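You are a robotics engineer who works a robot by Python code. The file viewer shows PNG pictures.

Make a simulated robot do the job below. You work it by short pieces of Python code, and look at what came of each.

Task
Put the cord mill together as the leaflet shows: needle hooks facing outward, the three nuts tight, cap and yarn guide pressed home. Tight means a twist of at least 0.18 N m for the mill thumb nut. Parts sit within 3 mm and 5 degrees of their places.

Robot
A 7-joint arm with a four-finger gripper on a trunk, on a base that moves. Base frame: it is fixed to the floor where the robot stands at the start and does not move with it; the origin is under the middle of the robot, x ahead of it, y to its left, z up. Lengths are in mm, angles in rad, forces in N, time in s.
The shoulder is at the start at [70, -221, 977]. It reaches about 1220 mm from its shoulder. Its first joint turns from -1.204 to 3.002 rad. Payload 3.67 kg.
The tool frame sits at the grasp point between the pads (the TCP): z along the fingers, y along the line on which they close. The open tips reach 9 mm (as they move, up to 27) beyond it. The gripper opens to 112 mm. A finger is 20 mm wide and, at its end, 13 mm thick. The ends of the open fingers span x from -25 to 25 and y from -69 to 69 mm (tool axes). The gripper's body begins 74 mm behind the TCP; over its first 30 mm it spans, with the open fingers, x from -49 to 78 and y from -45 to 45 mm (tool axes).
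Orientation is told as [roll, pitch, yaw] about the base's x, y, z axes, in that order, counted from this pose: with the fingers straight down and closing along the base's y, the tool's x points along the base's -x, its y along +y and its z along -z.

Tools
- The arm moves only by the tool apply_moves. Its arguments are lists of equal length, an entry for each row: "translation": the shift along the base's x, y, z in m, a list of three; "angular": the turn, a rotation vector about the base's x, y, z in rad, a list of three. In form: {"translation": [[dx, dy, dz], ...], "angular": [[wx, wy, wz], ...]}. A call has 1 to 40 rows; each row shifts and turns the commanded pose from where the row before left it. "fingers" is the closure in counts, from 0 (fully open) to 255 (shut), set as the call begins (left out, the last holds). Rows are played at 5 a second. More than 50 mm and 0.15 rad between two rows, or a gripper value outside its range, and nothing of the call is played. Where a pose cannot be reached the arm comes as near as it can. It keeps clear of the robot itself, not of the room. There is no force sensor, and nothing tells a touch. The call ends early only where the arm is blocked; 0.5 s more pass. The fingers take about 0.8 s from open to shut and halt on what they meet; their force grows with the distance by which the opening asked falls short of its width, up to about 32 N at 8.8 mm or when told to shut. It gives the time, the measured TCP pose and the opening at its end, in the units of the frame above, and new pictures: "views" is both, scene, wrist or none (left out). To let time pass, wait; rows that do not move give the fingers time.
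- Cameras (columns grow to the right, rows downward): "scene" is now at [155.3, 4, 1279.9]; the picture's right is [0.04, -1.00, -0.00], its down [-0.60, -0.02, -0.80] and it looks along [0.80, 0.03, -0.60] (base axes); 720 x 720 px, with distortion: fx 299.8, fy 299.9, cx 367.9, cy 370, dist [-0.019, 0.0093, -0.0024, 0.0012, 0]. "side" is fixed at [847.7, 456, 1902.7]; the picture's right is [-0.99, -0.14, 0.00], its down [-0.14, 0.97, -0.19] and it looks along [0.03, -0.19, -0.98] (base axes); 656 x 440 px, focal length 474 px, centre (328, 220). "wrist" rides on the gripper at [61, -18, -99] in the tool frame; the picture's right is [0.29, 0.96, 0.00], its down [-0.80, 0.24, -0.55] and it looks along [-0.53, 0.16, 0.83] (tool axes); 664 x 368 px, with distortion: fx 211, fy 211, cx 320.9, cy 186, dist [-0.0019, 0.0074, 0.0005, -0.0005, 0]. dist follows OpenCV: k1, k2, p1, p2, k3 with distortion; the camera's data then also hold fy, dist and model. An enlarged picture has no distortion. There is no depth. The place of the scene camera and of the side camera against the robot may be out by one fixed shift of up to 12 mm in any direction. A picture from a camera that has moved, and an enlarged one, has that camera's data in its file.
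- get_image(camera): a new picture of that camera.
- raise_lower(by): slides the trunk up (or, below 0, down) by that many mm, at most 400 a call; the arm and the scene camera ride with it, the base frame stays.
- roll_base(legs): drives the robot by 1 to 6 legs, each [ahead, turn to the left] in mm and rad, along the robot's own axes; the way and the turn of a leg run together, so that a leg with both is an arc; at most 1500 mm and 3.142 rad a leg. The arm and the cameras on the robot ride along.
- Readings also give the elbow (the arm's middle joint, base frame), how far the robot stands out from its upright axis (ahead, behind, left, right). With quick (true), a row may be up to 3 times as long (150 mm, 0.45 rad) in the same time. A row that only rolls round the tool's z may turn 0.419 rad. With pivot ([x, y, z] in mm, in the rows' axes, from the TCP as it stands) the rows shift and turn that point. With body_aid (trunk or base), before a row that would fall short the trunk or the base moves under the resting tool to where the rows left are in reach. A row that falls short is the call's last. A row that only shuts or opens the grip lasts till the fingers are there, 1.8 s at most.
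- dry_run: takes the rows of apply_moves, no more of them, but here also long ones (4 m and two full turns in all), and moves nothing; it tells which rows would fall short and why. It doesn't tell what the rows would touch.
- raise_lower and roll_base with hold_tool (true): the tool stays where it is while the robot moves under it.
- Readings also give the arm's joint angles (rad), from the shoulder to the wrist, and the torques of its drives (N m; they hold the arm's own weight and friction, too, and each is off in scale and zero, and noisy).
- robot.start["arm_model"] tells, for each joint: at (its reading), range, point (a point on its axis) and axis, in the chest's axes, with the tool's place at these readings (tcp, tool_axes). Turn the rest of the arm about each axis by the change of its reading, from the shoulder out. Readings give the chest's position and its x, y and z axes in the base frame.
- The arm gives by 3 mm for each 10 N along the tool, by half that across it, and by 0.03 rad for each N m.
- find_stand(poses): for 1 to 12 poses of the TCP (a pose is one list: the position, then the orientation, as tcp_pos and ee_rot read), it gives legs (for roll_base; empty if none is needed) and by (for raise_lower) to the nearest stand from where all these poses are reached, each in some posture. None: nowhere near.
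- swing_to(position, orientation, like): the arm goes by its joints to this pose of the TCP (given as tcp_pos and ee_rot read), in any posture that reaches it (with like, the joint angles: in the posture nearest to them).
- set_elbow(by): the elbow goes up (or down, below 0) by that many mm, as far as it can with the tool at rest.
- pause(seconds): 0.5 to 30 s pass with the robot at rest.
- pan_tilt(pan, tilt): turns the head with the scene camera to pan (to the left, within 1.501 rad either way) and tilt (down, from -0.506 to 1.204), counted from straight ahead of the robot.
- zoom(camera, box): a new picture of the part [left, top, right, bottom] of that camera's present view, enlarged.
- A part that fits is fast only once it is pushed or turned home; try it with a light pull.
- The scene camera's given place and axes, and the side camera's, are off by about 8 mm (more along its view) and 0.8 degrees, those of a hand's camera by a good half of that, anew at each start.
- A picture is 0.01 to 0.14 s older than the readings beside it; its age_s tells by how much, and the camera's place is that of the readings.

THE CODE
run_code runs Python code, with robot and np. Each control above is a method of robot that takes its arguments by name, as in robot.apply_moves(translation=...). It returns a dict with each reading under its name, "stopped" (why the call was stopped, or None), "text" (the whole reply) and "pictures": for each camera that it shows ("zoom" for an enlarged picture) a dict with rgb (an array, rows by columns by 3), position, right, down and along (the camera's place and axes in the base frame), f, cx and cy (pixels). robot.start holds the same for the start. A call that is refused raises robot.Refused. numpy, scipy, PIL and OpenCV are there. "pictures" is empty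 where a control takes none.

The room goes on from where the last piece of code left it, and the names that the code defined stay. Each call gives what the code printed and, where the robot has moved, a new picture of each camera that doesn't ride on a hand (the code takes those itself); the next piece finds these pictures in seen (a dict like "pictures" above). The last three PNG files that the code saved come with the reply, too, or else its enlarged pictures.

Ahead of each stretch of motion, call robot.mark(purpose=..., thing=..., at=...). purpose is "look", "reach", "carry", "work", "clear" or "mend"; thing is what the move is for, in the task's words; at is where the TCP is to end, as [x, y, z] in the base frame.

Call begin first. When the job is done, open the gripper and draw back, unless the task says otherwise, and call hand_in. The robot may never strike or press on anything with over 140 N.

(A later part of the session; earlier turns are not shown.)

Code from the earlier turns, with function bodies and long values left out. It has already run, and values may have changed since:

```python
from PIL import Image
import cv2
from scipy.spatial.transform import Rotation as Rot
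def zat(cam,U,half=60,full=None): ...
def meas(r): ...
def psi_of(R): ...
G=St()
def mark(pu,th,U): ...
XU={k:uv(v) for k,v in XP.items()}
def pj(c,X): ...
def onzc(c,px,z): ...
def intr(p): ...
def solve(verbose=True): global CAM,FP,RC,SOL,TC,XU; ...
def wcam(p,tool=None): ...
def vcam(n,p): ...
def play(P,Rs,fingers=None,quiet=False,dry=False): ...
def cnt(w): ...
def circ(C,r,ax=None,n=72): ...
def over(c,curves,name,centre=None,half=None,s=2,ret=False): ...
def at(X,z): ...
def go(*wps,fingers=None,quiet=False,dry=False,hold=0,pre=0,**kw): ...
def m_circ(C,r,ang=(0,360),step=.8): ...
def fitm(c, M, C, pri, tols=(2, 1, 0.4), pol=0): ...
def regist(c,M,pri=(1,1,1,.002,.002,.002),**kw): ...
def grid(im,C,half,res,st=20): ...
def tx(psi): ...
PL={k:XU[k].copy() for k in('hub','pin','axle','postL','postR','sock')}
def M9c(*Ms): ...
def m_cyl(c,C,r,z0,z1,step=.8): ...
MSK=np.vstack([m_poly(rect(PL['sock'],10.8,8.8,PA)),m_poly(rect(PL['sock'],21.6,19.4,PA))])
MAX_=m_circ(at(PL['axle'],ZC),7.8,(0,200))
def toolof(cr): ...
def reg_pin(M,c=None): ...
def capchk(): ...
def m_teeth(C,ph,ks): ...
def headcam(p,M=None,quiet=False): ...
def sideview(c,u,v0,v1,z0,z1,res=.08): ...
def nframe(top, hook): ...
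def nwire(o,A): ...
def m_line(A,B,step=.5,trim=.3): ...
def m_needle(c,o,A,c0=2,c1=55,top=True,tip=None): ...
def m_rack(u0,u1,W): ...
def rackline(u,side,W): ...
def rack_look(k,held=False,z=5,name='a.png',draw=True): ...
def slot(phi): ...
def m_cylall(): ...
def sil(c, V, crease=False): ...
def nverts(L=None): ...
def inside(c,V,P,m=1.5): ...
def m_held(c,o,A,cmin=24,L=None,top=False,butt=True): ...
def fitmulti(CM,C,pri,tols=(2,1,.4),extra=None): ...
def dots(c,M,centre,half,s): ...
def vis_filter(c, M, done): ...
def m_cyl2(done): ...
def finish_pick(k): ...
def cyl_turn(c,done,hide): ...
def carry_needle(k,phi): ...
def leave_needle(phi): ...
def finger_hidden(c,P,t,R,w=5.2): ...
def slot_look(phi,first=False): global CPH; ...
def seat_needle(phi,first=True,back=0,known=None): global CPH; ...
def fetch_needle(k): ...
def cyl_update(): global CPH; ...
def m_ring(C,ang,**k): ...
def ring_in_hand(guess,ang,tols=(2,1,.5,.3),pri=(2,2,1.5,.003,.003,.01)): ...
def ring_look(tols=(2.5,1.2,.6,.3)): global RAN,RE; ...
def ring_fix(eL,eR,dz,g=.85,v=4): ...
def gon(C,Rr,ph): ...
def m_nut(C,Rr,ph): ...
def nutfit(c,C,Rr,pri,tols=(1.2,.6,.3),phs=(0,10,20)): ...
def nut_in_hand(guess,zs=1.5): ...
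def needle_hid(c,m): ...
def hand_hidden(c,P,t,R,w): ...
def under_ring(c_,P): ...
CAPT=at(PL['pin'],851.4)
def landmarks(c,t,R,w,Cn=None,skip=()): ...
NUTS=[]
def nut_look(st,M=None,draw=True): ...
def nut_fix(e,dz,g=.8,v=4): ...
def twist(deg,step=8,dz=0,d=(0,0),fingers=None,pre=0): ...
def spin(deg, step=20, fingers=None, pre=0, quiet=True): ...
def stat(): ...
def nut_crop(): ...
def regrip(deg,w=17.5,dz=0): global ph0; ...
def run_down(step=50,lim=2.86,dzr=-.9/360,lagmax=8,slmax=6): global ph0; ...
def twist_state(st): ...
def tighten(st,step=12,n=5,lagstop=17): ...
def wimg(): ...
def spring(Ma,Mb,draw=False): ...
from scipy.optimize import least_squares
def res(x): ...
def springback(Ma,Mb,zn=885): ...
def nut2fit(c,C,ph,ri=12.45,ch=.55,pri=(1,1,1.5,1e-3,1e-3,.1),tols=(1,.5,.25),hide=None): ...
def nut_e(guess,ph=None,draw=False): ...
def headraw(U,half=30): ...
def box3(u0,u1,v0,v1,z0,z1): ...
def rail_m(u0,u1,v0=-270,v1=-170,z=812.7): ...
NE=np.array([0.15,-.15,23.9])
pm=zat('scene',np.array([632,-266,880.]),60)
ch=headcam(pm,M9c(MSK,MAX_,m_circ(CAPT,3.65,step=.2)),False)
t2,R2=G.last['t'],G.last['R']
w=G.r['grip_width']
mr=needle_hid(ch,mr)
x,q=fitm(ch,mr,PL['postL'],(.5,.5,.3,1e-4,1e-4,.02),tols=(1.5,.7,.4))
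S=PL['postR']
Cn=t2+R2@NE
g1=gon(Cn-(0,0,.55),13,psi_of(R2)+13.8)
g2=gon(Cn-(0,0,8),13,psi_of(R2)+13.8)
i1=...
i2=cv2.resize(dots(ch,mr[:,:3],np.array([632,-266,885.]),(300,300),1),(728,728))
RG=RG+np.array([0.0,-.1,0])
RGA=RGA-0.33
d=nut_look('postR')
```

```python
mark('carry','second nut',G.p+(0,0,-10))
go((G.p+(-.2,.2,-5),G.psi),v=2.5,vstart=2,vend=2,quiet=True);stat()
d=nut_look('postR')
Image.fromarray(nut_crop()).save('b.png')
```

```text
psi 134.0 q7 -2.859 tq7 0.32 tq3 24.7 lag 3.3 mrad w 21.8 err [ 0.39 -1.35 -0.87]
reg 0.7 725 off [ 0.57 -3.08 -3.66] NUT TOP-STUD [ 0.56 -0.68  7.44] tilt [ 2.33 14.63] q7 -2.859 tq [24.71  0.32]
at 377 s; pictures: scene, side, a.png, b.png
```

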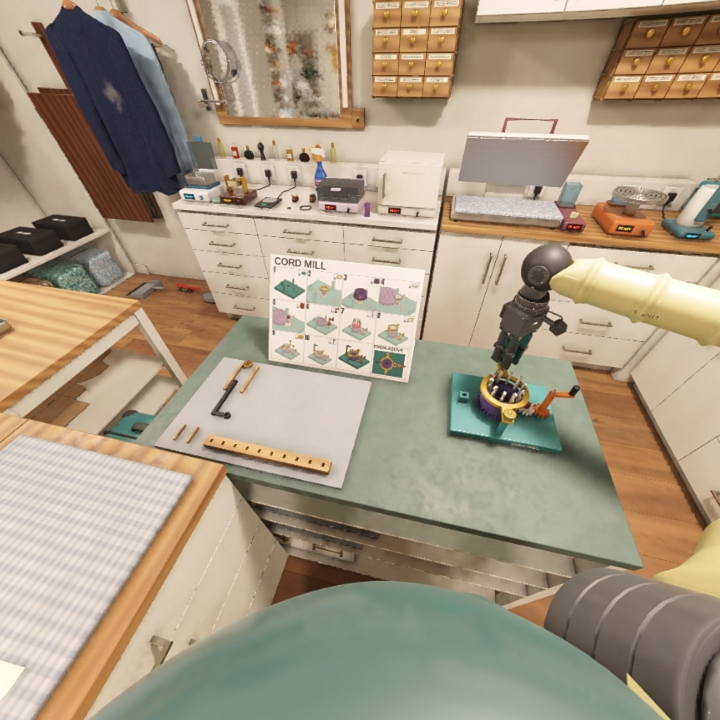

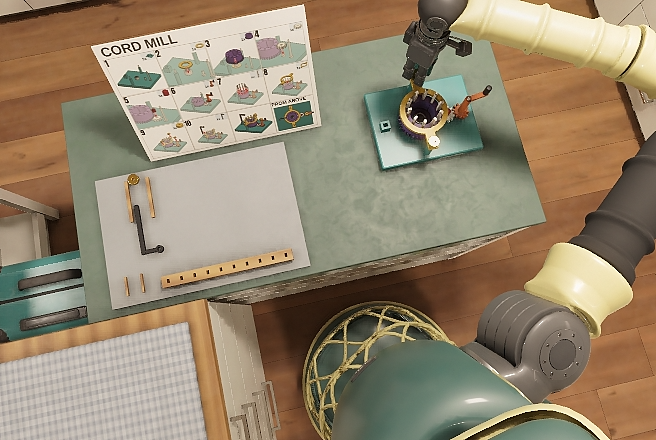

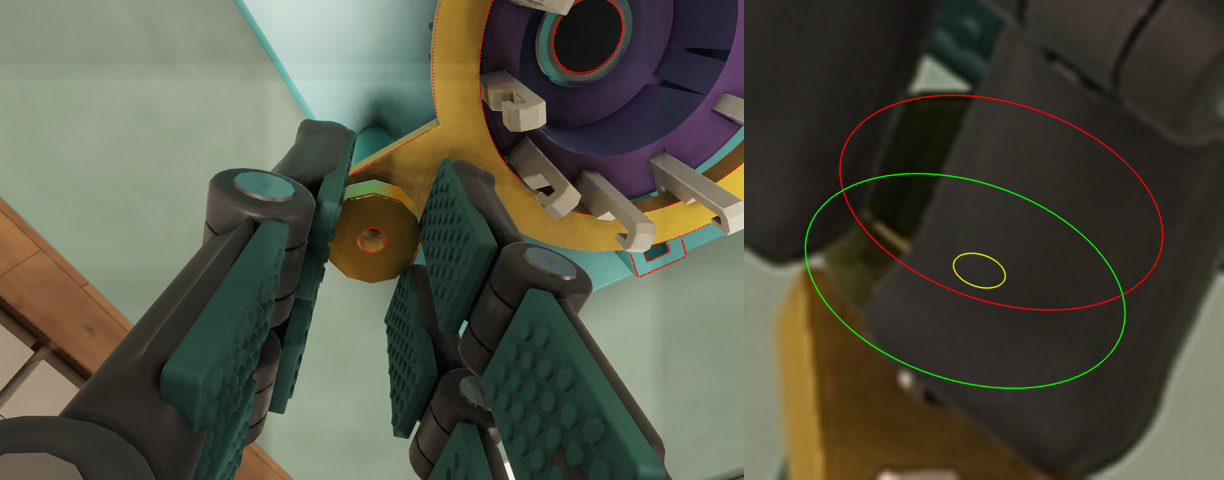

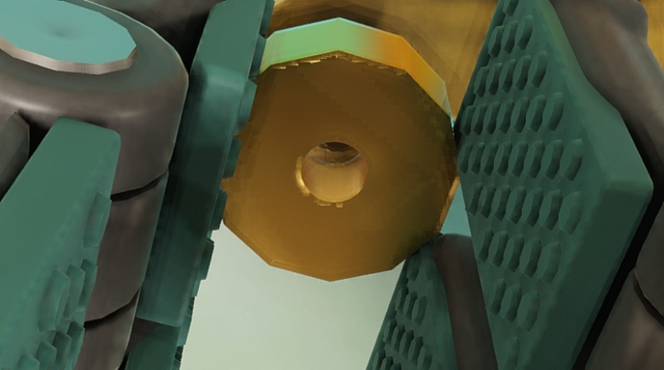

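```python
go((G.p+(-.2,.2,-6.8),G.psi),v=3,vstart=2.5,vend=1.5,quiet=True);stat()
d=nut_look('postR',draw=False);crops=[nut_crop()]
if d[2]<4.2:
    mark('work','second nut',G.p)
    spin(326,step=15)
    e,ph,q,img=nut_in_hand(NE);d=nut_look('postR');crops.append(nut_crop())
Image.fromarray(np.hstack(crops)).save('b.png')
```

```text
psi 134.0 q7 -2.861 tq7 0.30 tq3 22.9 lag 3.3 mrad w 21.8 err [-0.7  -1.28 -0.37]
reg 0.73 686 off [ 0.38 -2.45 -2.09] NUT TOP-STUD [0.2  0.09 2.21] tilt [ 3.61 11.98] q7 -2.861 tq [22.91  0.3 ]
psi -192.0 q7 2.831 tq7 0.27 tq3 23.1 lag 4.9 mrad w 21.8 err [-0.71 -1.6  -0.67]
nut in tool [-1.5   0.38 26.5 ] phase 13.8 0.65
reg 0.77 855 off [ 0.23 -2.31 -2.26] NUT TOP-STUD [-0.04 -0.07  2.04] tilt [-1.57  4.49] q7 2.831 tq [23.05  0.27]
at 383 s; pictures: scene, side, a.png, b.png
```

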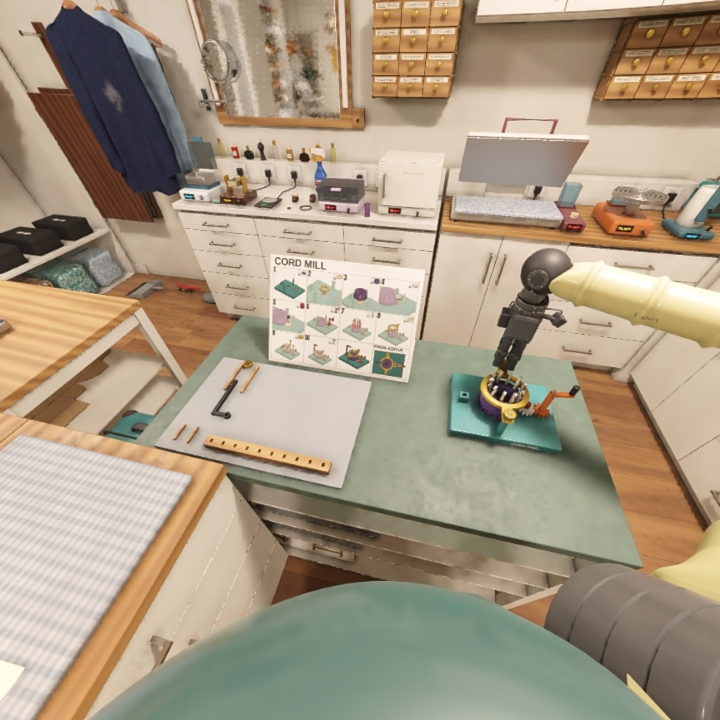

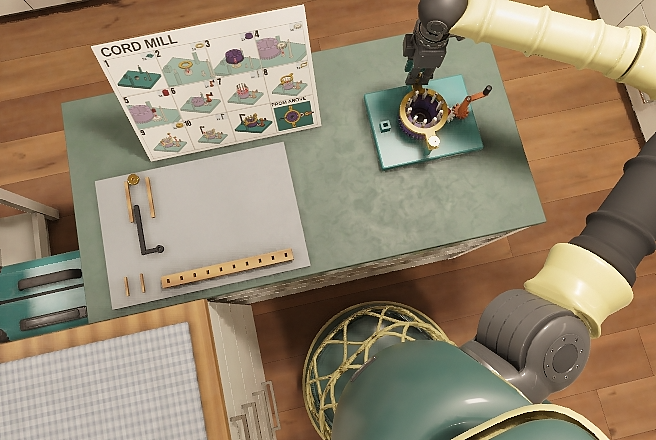

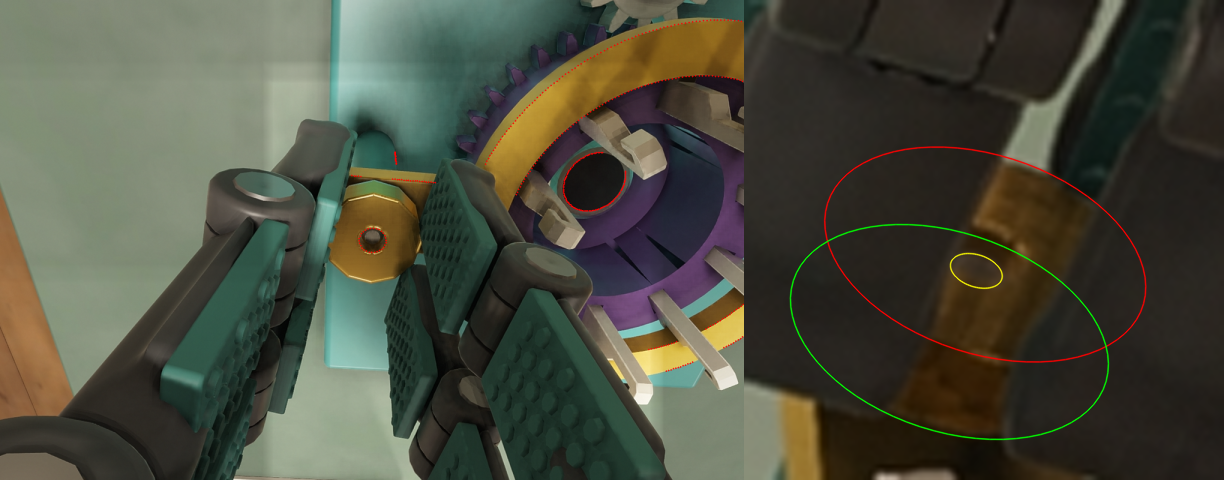

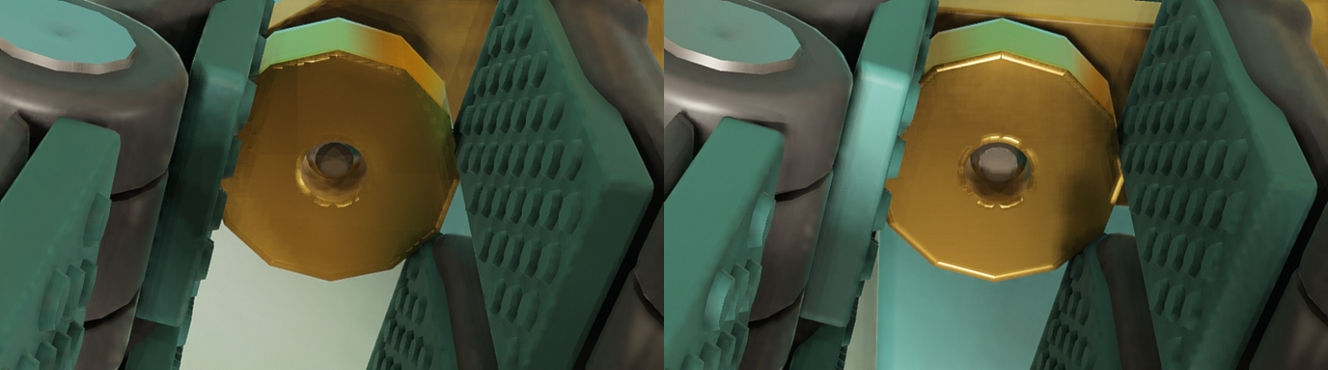

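```python
def stroke(back,fwd,dz,w=17.5,pre=-.5):
    play([G.p+(0,0,dz*.3),G.p+(0,0,dz)] if abs(dz)>1.5 else [G.p+(0,0,dz)],[G.R]*(2 if abs(dz)>1.5 else 1),fingers=cnt(30),quiet=True) if abs(dz)<=1.5 else (play([G.p],[G.R],fingers=cnt(30),quiet=True),play([G.p+(0,0,dz*.5),G.p+(0,0,dz)],[G.R]*2,quiet=True))
    spin(-back,step=22)
    play([G.p+(0,0,pre)],[G.R],fingers=255 if w==0 else cnt(w),quiet=True);stat()
    e,ph0,q,img=nut_in_hand(NE)
    if fwd: spin(fwd,step=17);e,ph,q,img=nut_in_hand(NE)
    return e
NE=np.array([0.15,-.2,19.])
e=stroke(326,326,-4.6)
d=nut_look('postR');crops=[nut_crop()];Image.fromarray(np.hstack(crops)).save('b.png')
```

```text
psi 134.0 q7 -2.862 tq7 0.27 tq3 24.7 lag 7.3 mrad w 29.7 err [-0.54 -1.45 -2.07]
psi 134.0 q7 -2.862 tq7 0.10 tq3 27.3 lag 5.3 mrad w 22.3 err [-1.07 -1.14 -1.37]
nut in tool [-0.31 -0.19 18.08] phase 18.2 0.92
psi -192.0 q7 2.831 tq7 0.40 tq3 27.5 lag 2.9 mrad w 22.3 err [-1.2  -1.2  -3.27]
nut in tool [-1.66  0.64 21.28] phase 21.2 0.67
reg 0.77 846 off [ 0.11 -2.37 -3.79] NUT TOP-STUD [-0.15 -0.14  0.31] tilt [-0.82  7.64] q7 2.831 tq [27.49  0.4 ]
at 394 s; pictures: scene, side, a.png, b.png
```

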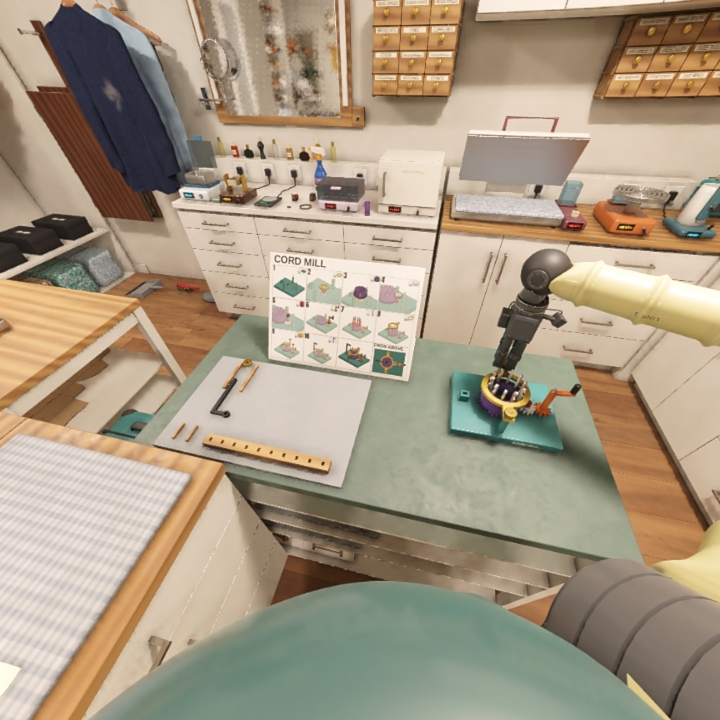

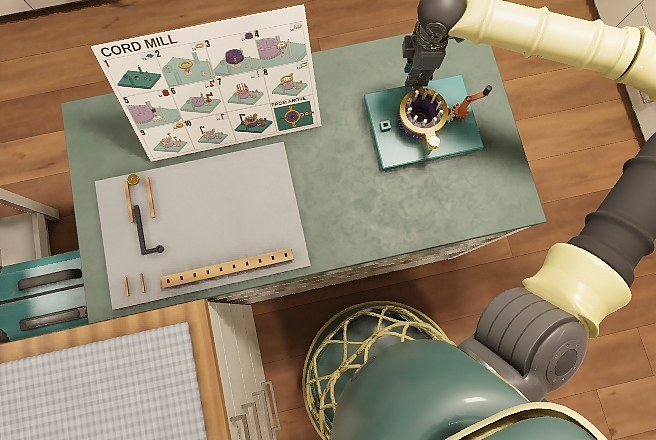

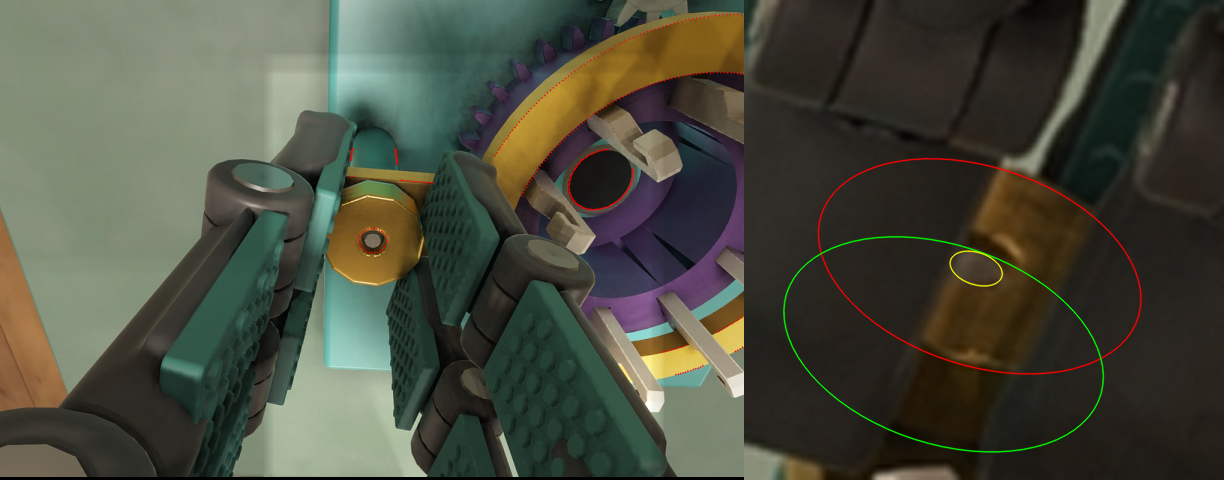

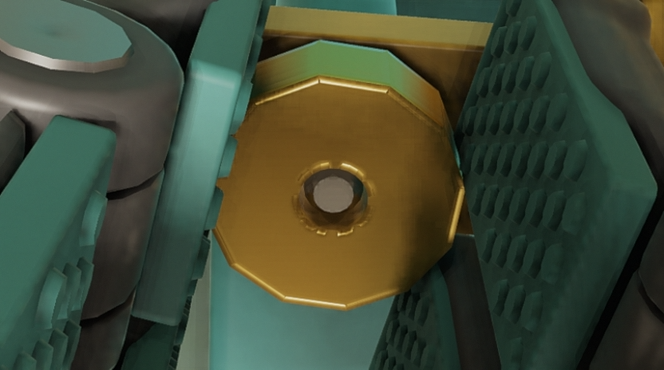

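```python
NE=np.array([0.0,-.2,18.2])
e=stroke(326,326,0.0,pre=-.6)
d=nut_look('postR');crops=[nut_crop()];Image.fromarray(np.hstack(crops)).save('b.png')
```

```text
psi 134.0 q7 -2.855 tq7 0.26 tq3 25.3 lag 2.3 mrad w 29.4 err [-1.75 -1.53 -0.37]
psi 134.0 q7 -2.854 tq7 0.31 tq3 24.7 lag -0.6 mrad w 23.1 err [-0.97 -1.72 -1.77]
nut in tool [ 0.05 -0.21 19.18] phase 28.0 0.97
psi -192.0 q7 2.833 tq7 0.26 tq3 23.8 lag -0.1 mrad w 22.7 err [-0.51 -0.5  -1.87]
nut in tool [-0.74  0.05 20.1 ] phase 3.3 0.67
reg 0.79 852 off [ 0.06 -2.19 -3.15] NUT TOP-STUD [-0.04 -0.09  1.15] tilt [-0.38  2.14] q7 2.833 tq [23.75  0.26]
at 405 s; pictures: scene, side, a.png, b.png
```

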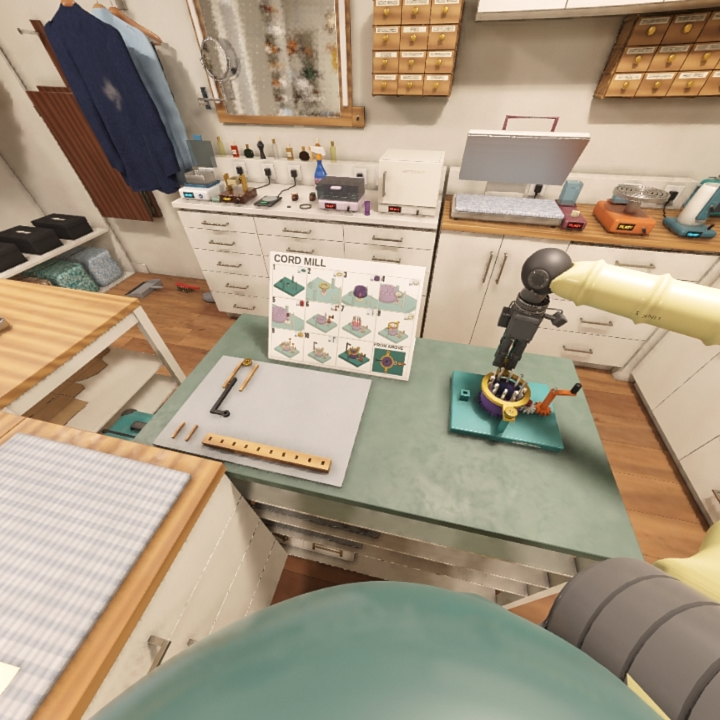

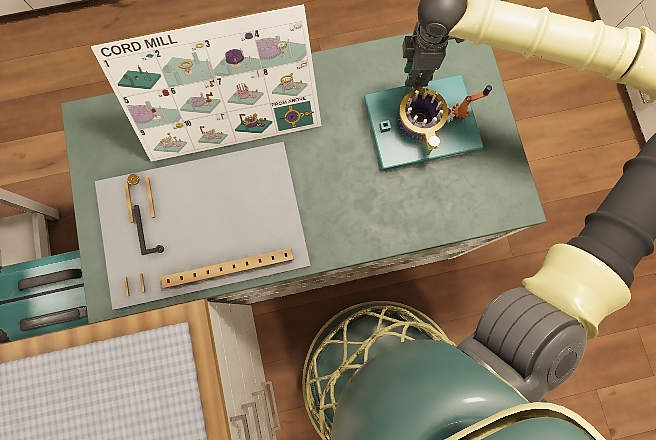

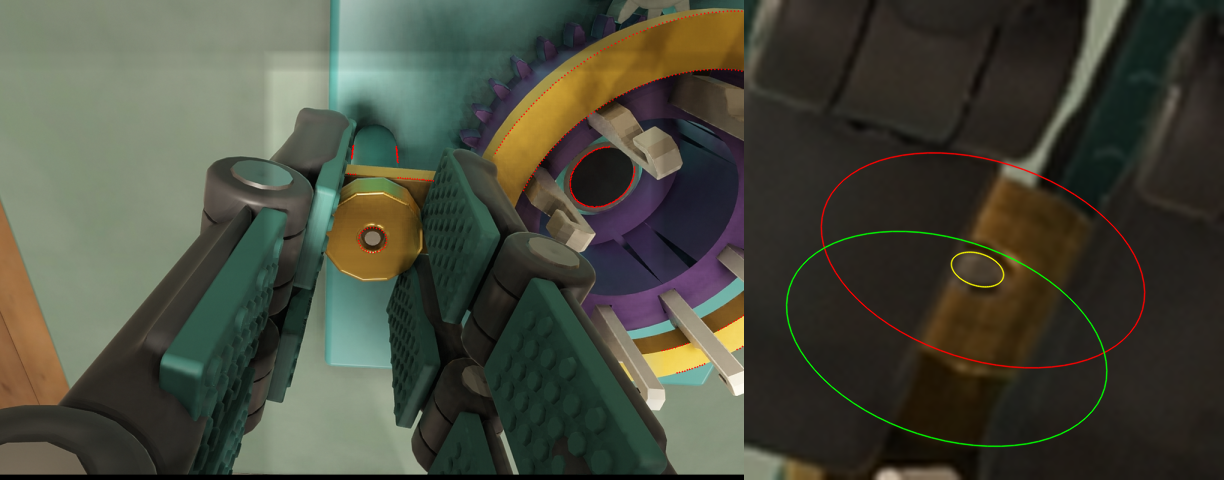

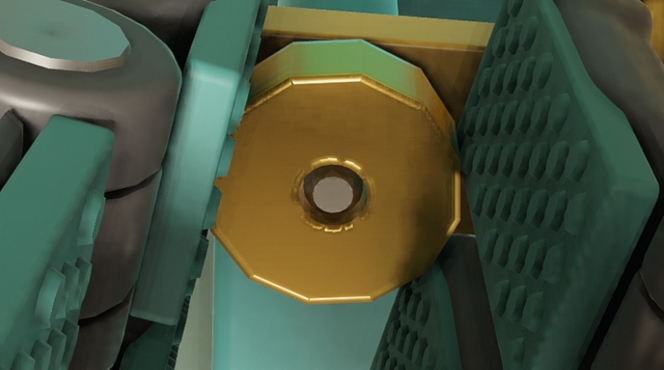

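```python
NE=np.array([0.0,-.2,19.])
e=stroke(326,0,0.0,w=0,pre=-.3)
def tighten2(first,step=24,lagstop=13.5):
    e,ph0,q,img=nut_in_hand(NE);s=first;tot=0
    while True:
        room=np.degrees(2.9-G.r['joint angles'][6])
        if room<6: print('wrist end');return False
        s=min(s,room);twist(s,step=8);tot+=s
        p,R=meas(G.r);lag=Rot.from_matrix(R@G.R.T).as_rotvec()[2]*1e3
        e,ph,q,img=nut_in_hand(NE);sl=(ph-ph0+4)%30-4;ph0=ph;print('   total',tot,'slip %.1f'%sl)
        if lag>lagstop+2 or sl>8: return True
        s=step if lag>6 else 40
ok=tighten2(110)
Ma,ca=wimg();Image.fromarray(nut_crop()).save('b.png')
```

```text
psi 134.0 q7 -2.862 tq7 0.32 tq3 25.8 lag 6.4 mrad w 29.6 err [-1.8  -1.09 -2.07]
psi 134.0 q7 -2.861 tq7 0.21 tq3 25.0 lag 5.4 mrad w 23.4 err [-0.44 -1.17 -2.07]
nut in tool [-0.08 -0.23 19.17] phase 6.8 0.97
nut in tool [-0.07 -0.23 19.16] phase 6.8 0.97
psi 24.0 q7 -0.939 tq7 0.17 tq3 27.4 lag 5.2 mrad w 23.4 err [-0.25 -1.24 -2.37]
nut in tool [ 0.15 -0.33 18.86] phase 6.7 0.89
   total 110 slip -0.0
psi -16.0 q7 -0.241 tq7 0.34 tq3 26.2 lag 6.3 mrad w 23.4 err [-0.29 -1.33 -2.47]
nut in tool [ 0.01 -0.25 19.12] phase 6.5 0.88
   total 150 slip -0.3
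psi -40.0 q7 0.176 tq7 0.49 tq3 24.8 lag 10.0 mrad w 23.4 err [-0.29 -1.33 -2.47]
nut in tool [-0.03 -0.23 19.14] phase 6.5 0.91
   total 174 slip 0.1
psi -64.0 q7 0.593 tq7 0.32 tq3 26.4 lag 8.9 mrad w 23.4 err [-0.29 -1.33 -2.47]
nut in tool [-0.04 -0.25 19.12] phase 6.5 0.97
   total 198 slip -0.1
psi -88.0 q7 1.014 tq7 0.60 tq3 25.5 lag 7.8 mrad w 23.4 err [-0.32 -1.42 -2.57]
nut in tool [-0.03 -0.29 19.  ] phase 6.9 0.96
   total 222 slip 0.4
psi -112.0 q7 1.424 tq7 0.55 tq3 26.6 lag 15.7 mrad w 23.4 err [-0.32 -1.42 -2.57]
nut in tool [-0.85  0.09 20.49] phase 8.6 0.83
   total 246 slip 1.7
at 418 s; pictures: scene, side, b.png
```

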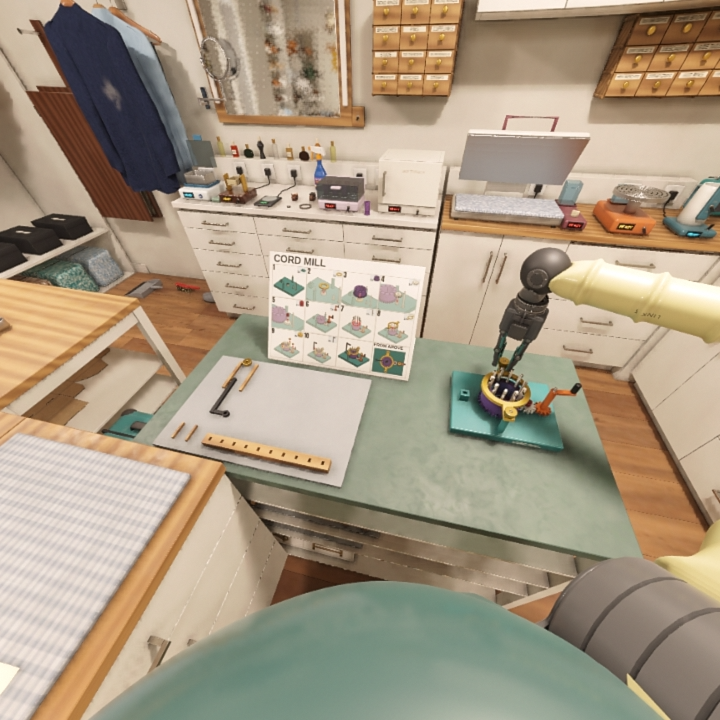

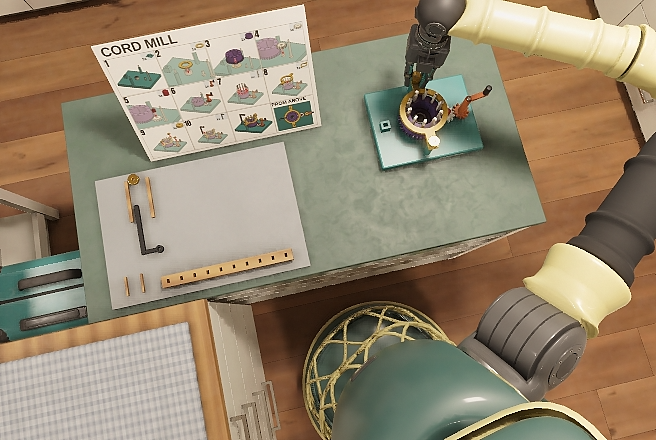

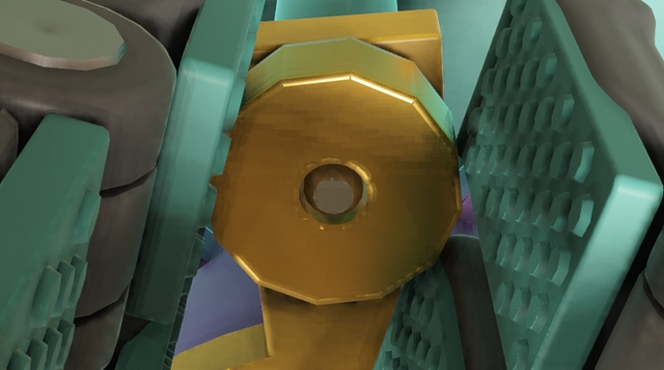

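```python
twist(15,step=5);e,ph,q,img=nut_in_hand(NE)
Ma,ca=wimg()
mark('clear','second nut',G.p)
play([G.p],[G.R],fingers=cnt(31),quiet=True);stat()
Mb,cb=wimg();p,q=spring(Ma,Mb)
```

```text
psi -127.0 q7 1.682 tq7 0.60 tq3 25.9 lag 17.5 mrad w 23.4 err [-0.32 -1.42 -2.57]
nut in tool [-0.91  0.05 20.58] phase 8.6 0.65
psi -127.0 q7 1.689 tq7 0.43 tq3 24.9 lag 7.5 mrad w 31.2 err [-1.66 -1.57 -2.37]
at 420 s; pictures: scene, side, a.png
```

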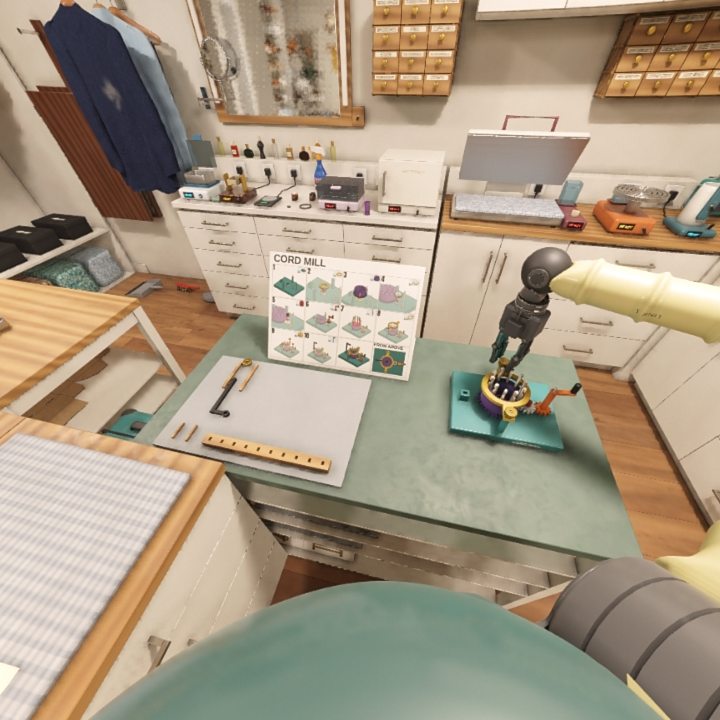

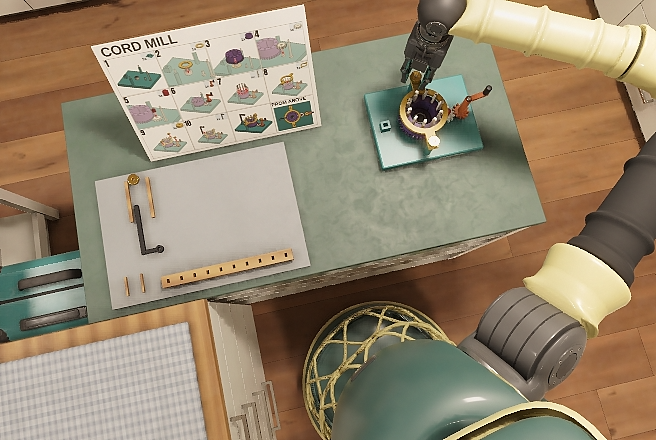

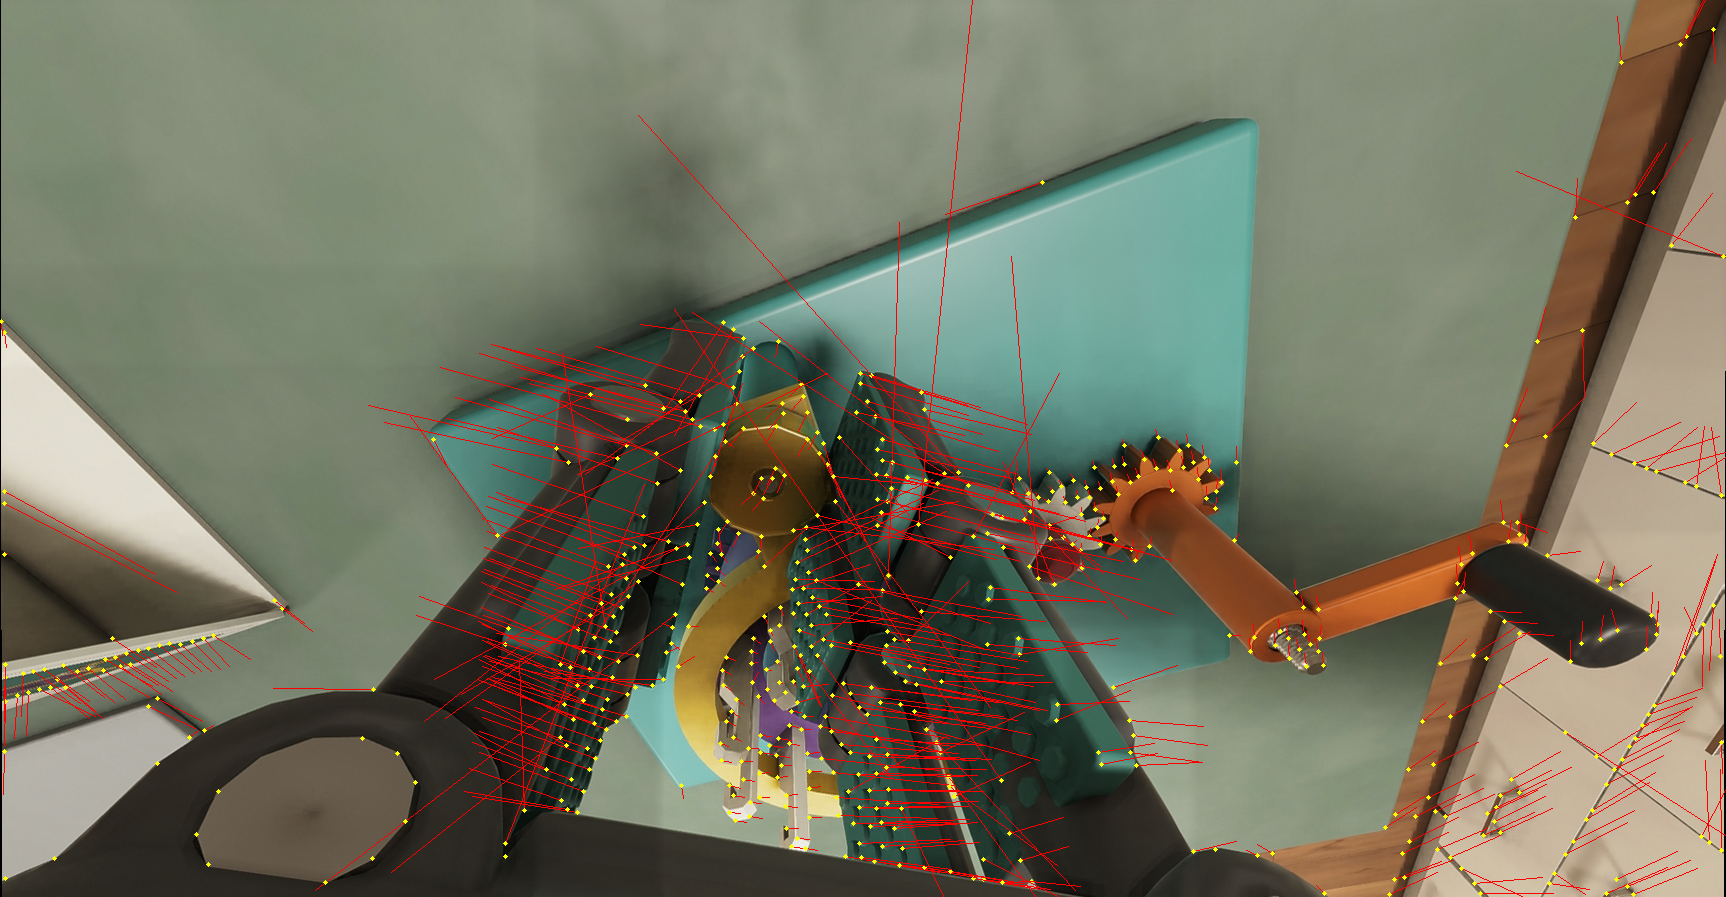

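```python
def spring_fit(Ma,p,q,groups):
    ca=wcam(Ma);t,R=Ma['tool'];X=[];Q=[]
    for (x0,y0,x1,y1),z in groups:
        k=(p[:,0]>x0)&(p[:,0]<x1)&(p[:,1]>y0)&(p[:,1]<y1)&(np.linalg.norm(q-p,axis=1)<22)
        X.append(onzc(ca,p[k],z));Q.append(q[k])
    X=np.vstack(X);Q=np.vstack(Q)
    def res(x):
        Y=(X-t-x[:3])@Rot.from_rotvec(x[3:]).as_matrix()+t
        return (pj(ca,Y)-Q).ravel()
    s=least_squares(res,np.zeros(6),loss='cauchy',f_scale=.5,x_scale=[1,1,1,.003,.003,.003]);print('spring-back',s.x[:3],s.x[3:]*1e3,'res',np.median(abs(s.fun)),len(X),'=> %.2f Nm'%(-s.x[5]/.03))
spring_fit(Ma,p,q,[((1090,420,1240,550),832),((1250,590,1340,680),900),((1430,680,1700,890),500),((720,770,815,860),905),((20,590,300,690),830),((730,460,790,510),898),((1560,150,1700,260),0),((420,425,450,450),822)])
ch=headraw([1330,-230,815],30);i1=over(ch,[circ(XU['nut2'],13)]+box3(1341,1349,-270,-170,807,812.7),None,s=1,ret=True)
cs=vcam('side',zat('side',np.array([1330,-230,812.]),40));i2=over(cs,[circ(XU['nut2'],13)]+box3(1341,1349,-270,-170,807,812.7),None,s=720/cs['rgb'].shape[0],ret=True)
Image.fromarray(np.hstack([i1,i2[:720]])).save('a.png')
```

```text
spring-back [-0.72 -0.7   0.41] [  0.2   -0.61 -10.97] res 0.23429221283464585 140 => 0.37 Nm
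at 420 s; pictures: a.png
```

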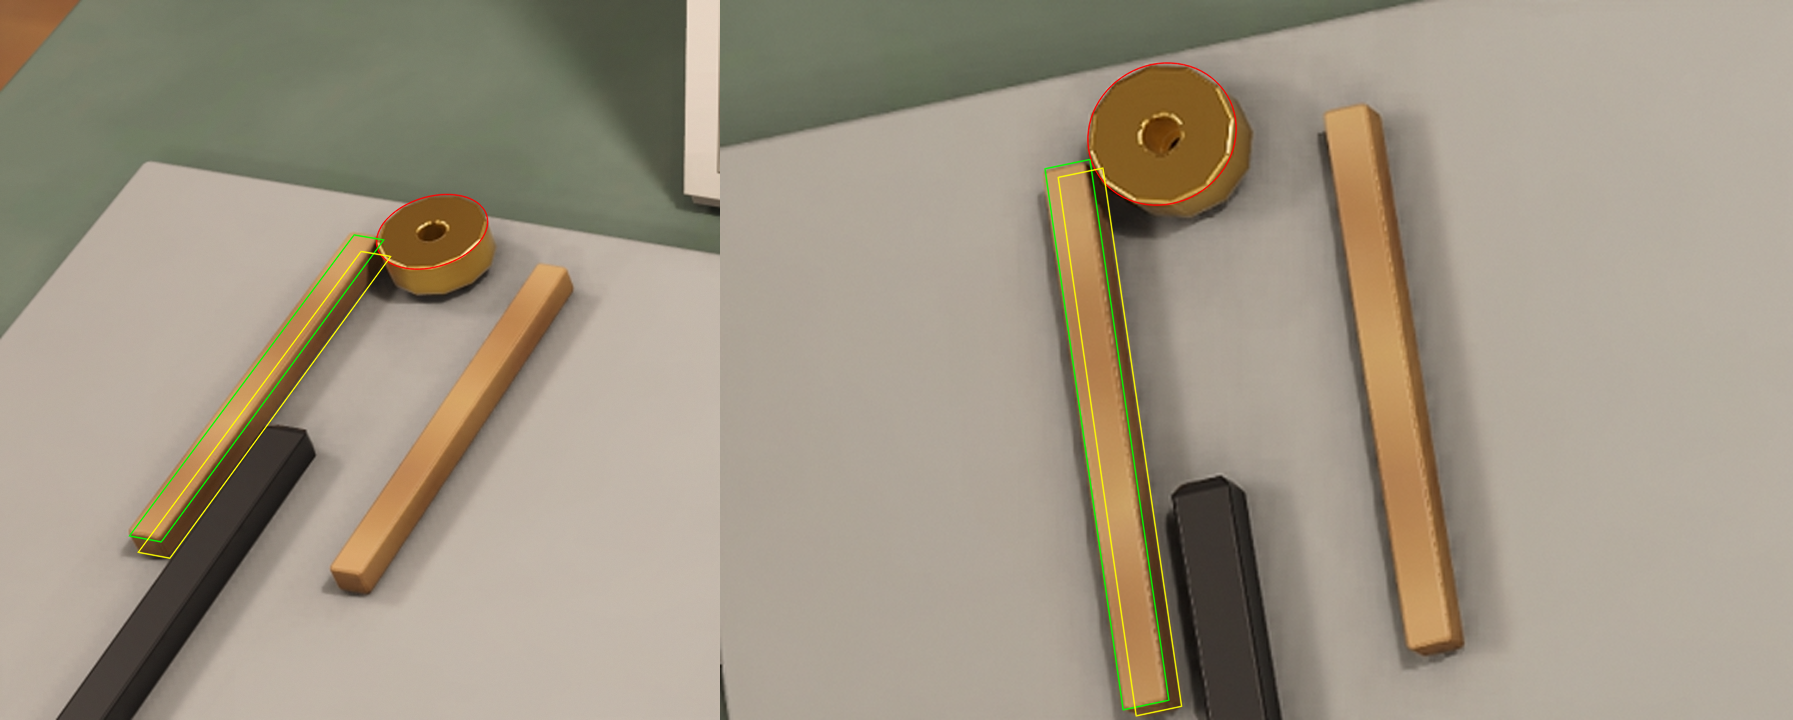

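```python
NUTS.append(PL['postR']+(0,0,0.1))
A=PL['axle']
pm=zat('scene',np.array([570,-266,885.]),70);ch=headcam(pm,M9c(MSK,MAX_,m_circ(CAPT,3.65,step=.2)),False)
ps=zat('side',np.array([560,-266,890.]),55);cs=vcam('side',ps)
cs,x,q=regist(cs,M9c(m_circ(CAPT,3.65,step=.2),m_circ(A,2.1,step=.15),m_nut(NUTS[0]-(0,0,.5),12.8,0)[:0]),pri=(1,1,.1,1e-4,1e-4,1e-4),tols=(2,1,.5));print(x,q)
t,R=Mb['tool'];cw=wcam(Mb)
mm=M9c(m_circ(A,2.1,step=.15),m_circ(CAPT,3.65,step=.2),m_circ(PL['postR'],2.1,step=.15),m_cyl(cw,A,8,845,895))
cw,x,q=regist(cw,mm,pri=(2,2,2,.003,.003,.004),tols=(3,1.5,.7));print(x,q)
K=np.array([A[0]-42.7,A[1],924.5])
ims=[over(c_,[circ(K,7),circ(K-(0,0,26),7),circ(A,2.1),circ(at(A,898.5),8)],None,at((A+K)/2,905),h,s,True) for c_,h,s in((ch,130,2.3),(cs,110,2.72),(cw,299,1))]
Image.fromarray(np.hstack([i[:598,:598] for i in ims])).save('a.png')
```

```text
headreg [1.13 1.98 2.03 0.01 4.22 3.08] 0.83 moved [-1.01 -0.69 -4.9 ]
[-0.14 -0.21 -0.   -0.    0.   -0.  ] 0.62
[-1.14  1.57 -0.16  0.47 -2.97 -1.44] 0.77
at 420 s; pictures: a.png
```

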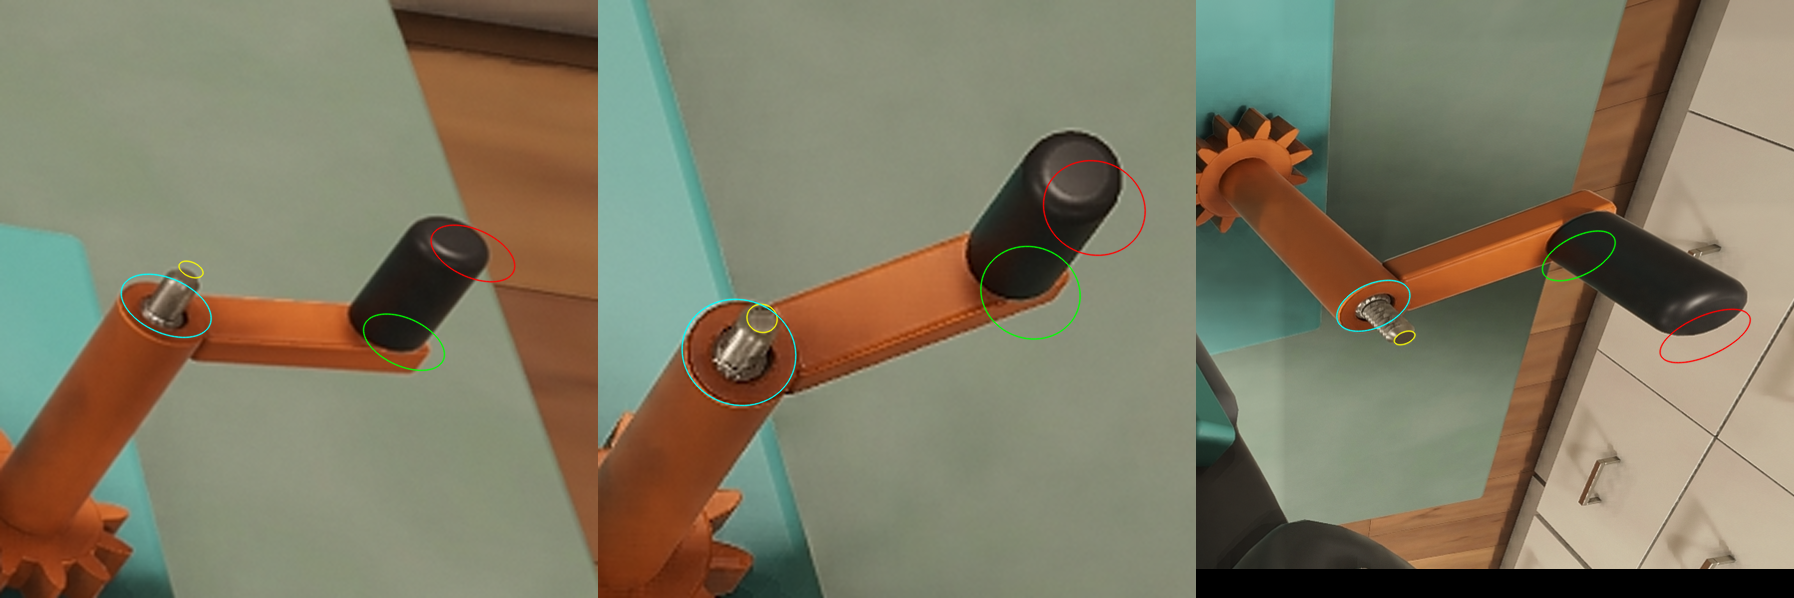

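```python
for r_ in(6,6.5,7):
    K=np.array([A[0]-41.5,A[1]-5,910.])
    for it in range(2):
        CM=[(c_,m_cyl(c_,K,r_,900,918,.4)) for c_ in(ch,cs,cw)]
        x,q=fitmulti(CM,K,(2,2,1e-3,1e-4,1e-4,1e-4),tols=(2,1,.4) if it==0 else (.6,.3));K=K+x[:3]
    print(r_,K,q,'dist %.2f ang %.1f'%(np.hypot(*(K-A)[:2]),np.degrees(np.arctan2(*(K-A)[1::-1]))%360))
ims=[over(c_,[circ(at(K,921),6.5),circ(at(K,896),6.5),circ(at(K,924),3.5),circ(A,2.1),circ(at(A,898.5),8)],None,at((A+K)/2,905),h,s,True) for c_,h,s in((ch,130,2.3),(cs,110,2.72),(cw,299,1))]
Image.fromarray(np.hstack([i[:598,:598] for i in ims])).save('a.png')
```

```text
6 [ 487.61 -271.01  910.  ] [0.5, 0.52, 0.47] dist 42.32 ang 186.5
6.5 [ 487.46 -272.63  910.  ] [0.5, 0.5, 0.42] dist 42.68 ang 188.6
7 [ 487.44 -272.22  910.  ] [0.5, 1.0, 0.43] dist 42.64 ang 188.1
at 420 s; pictures: a.png
```

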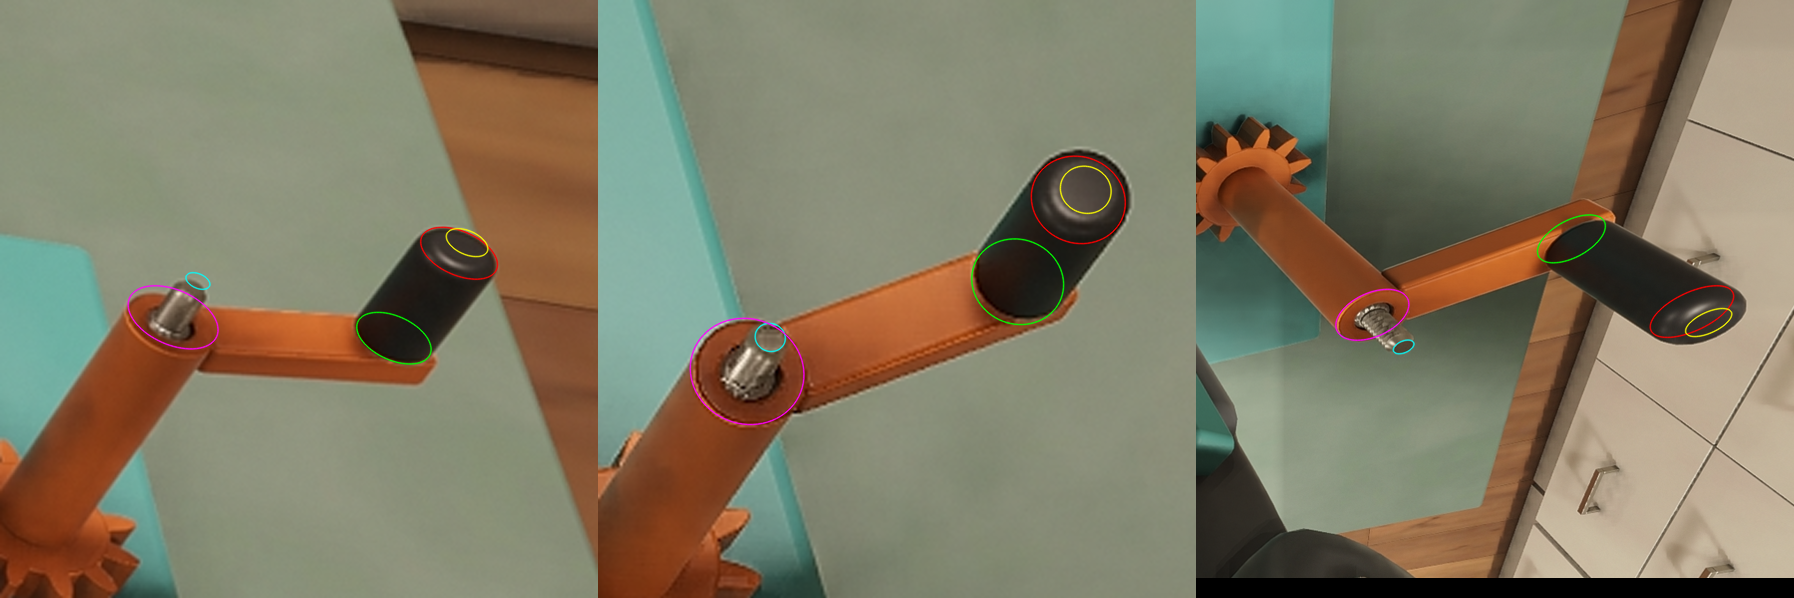

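```python
KN=K.copy()
N2=XU['nut2'].copy();H=at(N2,855)+(1.0,.6,0)
wp=[(G.p+(0,0,32),G.psi),(np.array([690,-325,980.]),G.psi+12),(np.array([850,-265,975.]),-85),(at(H+(-55,5,0),935),-6),(at(H,890),0),(H,0)]
r=go(*wp,dry=True,rnd=40);print(r['text'])
if 'every row' in r['text']:
    mark('reach','third nut',H)
    go(*wp,rnd=40,vstart=8,vend=5,fingers=cnt(32))
    t,R=meas(G.r);g=R.T@(N2-t);e,ph,q,img=nut_in_hand(g,zs=1.0);print('guess',g,'err',t-G.p,'on the ray at that depth',TC+(e-TC)*(g[2]+.7-TC[2])/(e-TC)[2]);Image.fromarray(img).save('a.png')
```

```text
every row is in reach
t 424.4 tcp [1325.82 -270.34  855.1 ] err [-0.76 -1.44  0.1 ] rot err mrad [-1.   -1.    2.09] w 31.2 q [ 1.75  0.15  1.12  1.27  1.89  1.23 -0.02] stop None
nut in tool [-3.44  0.4  42.38] phase 0.6 1.0
guess [-0.28 -0.87 35.68] err [-0.76 -1.44  0.1 ] on the ray at that depth [-0.8  -0.26 36.38]
at 424 s; pictures: scene, side, a.png
```

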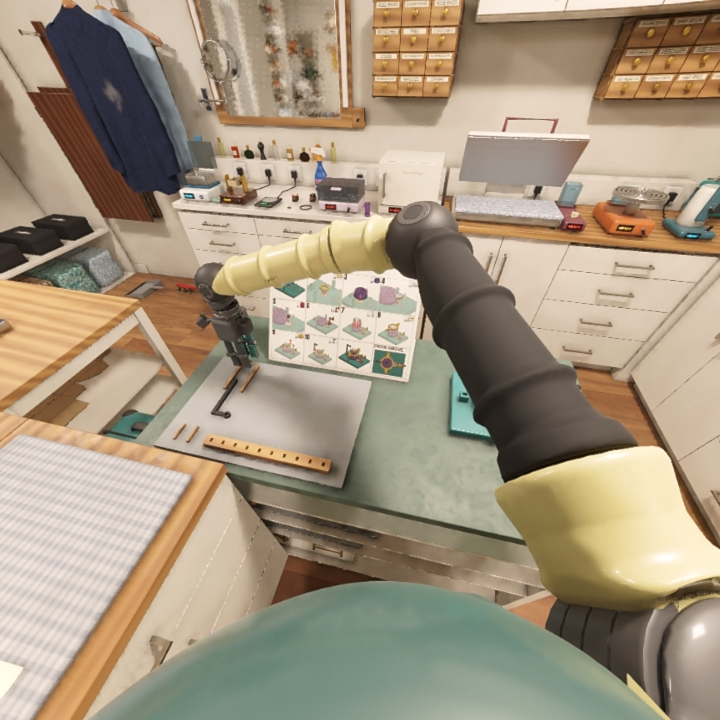

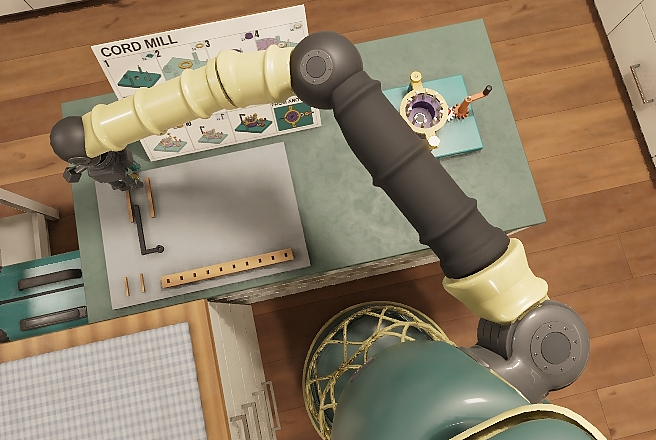

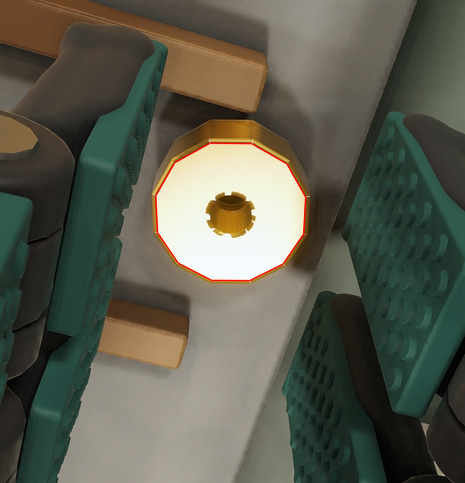

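```python
D=G.p+(-.4,.35,-13.6);mark('reach','third nut',D)
go((D,0),v=6,vstart=4,vend=2,quiet=True);stat();print(meas(G.r)[0],G.r['joint torques'])
def nut_true(guess):
    e,ph,q,img=nut_in_hand(np.array(guess)+(-3,.8,6.2),zs=1.0);e=TC+(e-TC)*.951;print('  true',e);return e,ph,img
e,ph,img=nut_true((0,0,22.5));Image.fromarray(img).save('a.png')
```

```text
psi 0.0 q7 -0.019 tq7 0.24 tq3 19.5 lag 2.1 mrad w 31.2 err [-0.58 -0.1   1.3 ]
[1325.6  -268.66  842.7 ] [53.74, 0.94, 19.49, -4.36, -0.2, -0.02, 0.24]
nut in tool [-3.    0.92 30.53] phase 0.4 1.0
  true [-0.04  0.14 24.33]
at 425 s; pictures: scene, side, a.png
```

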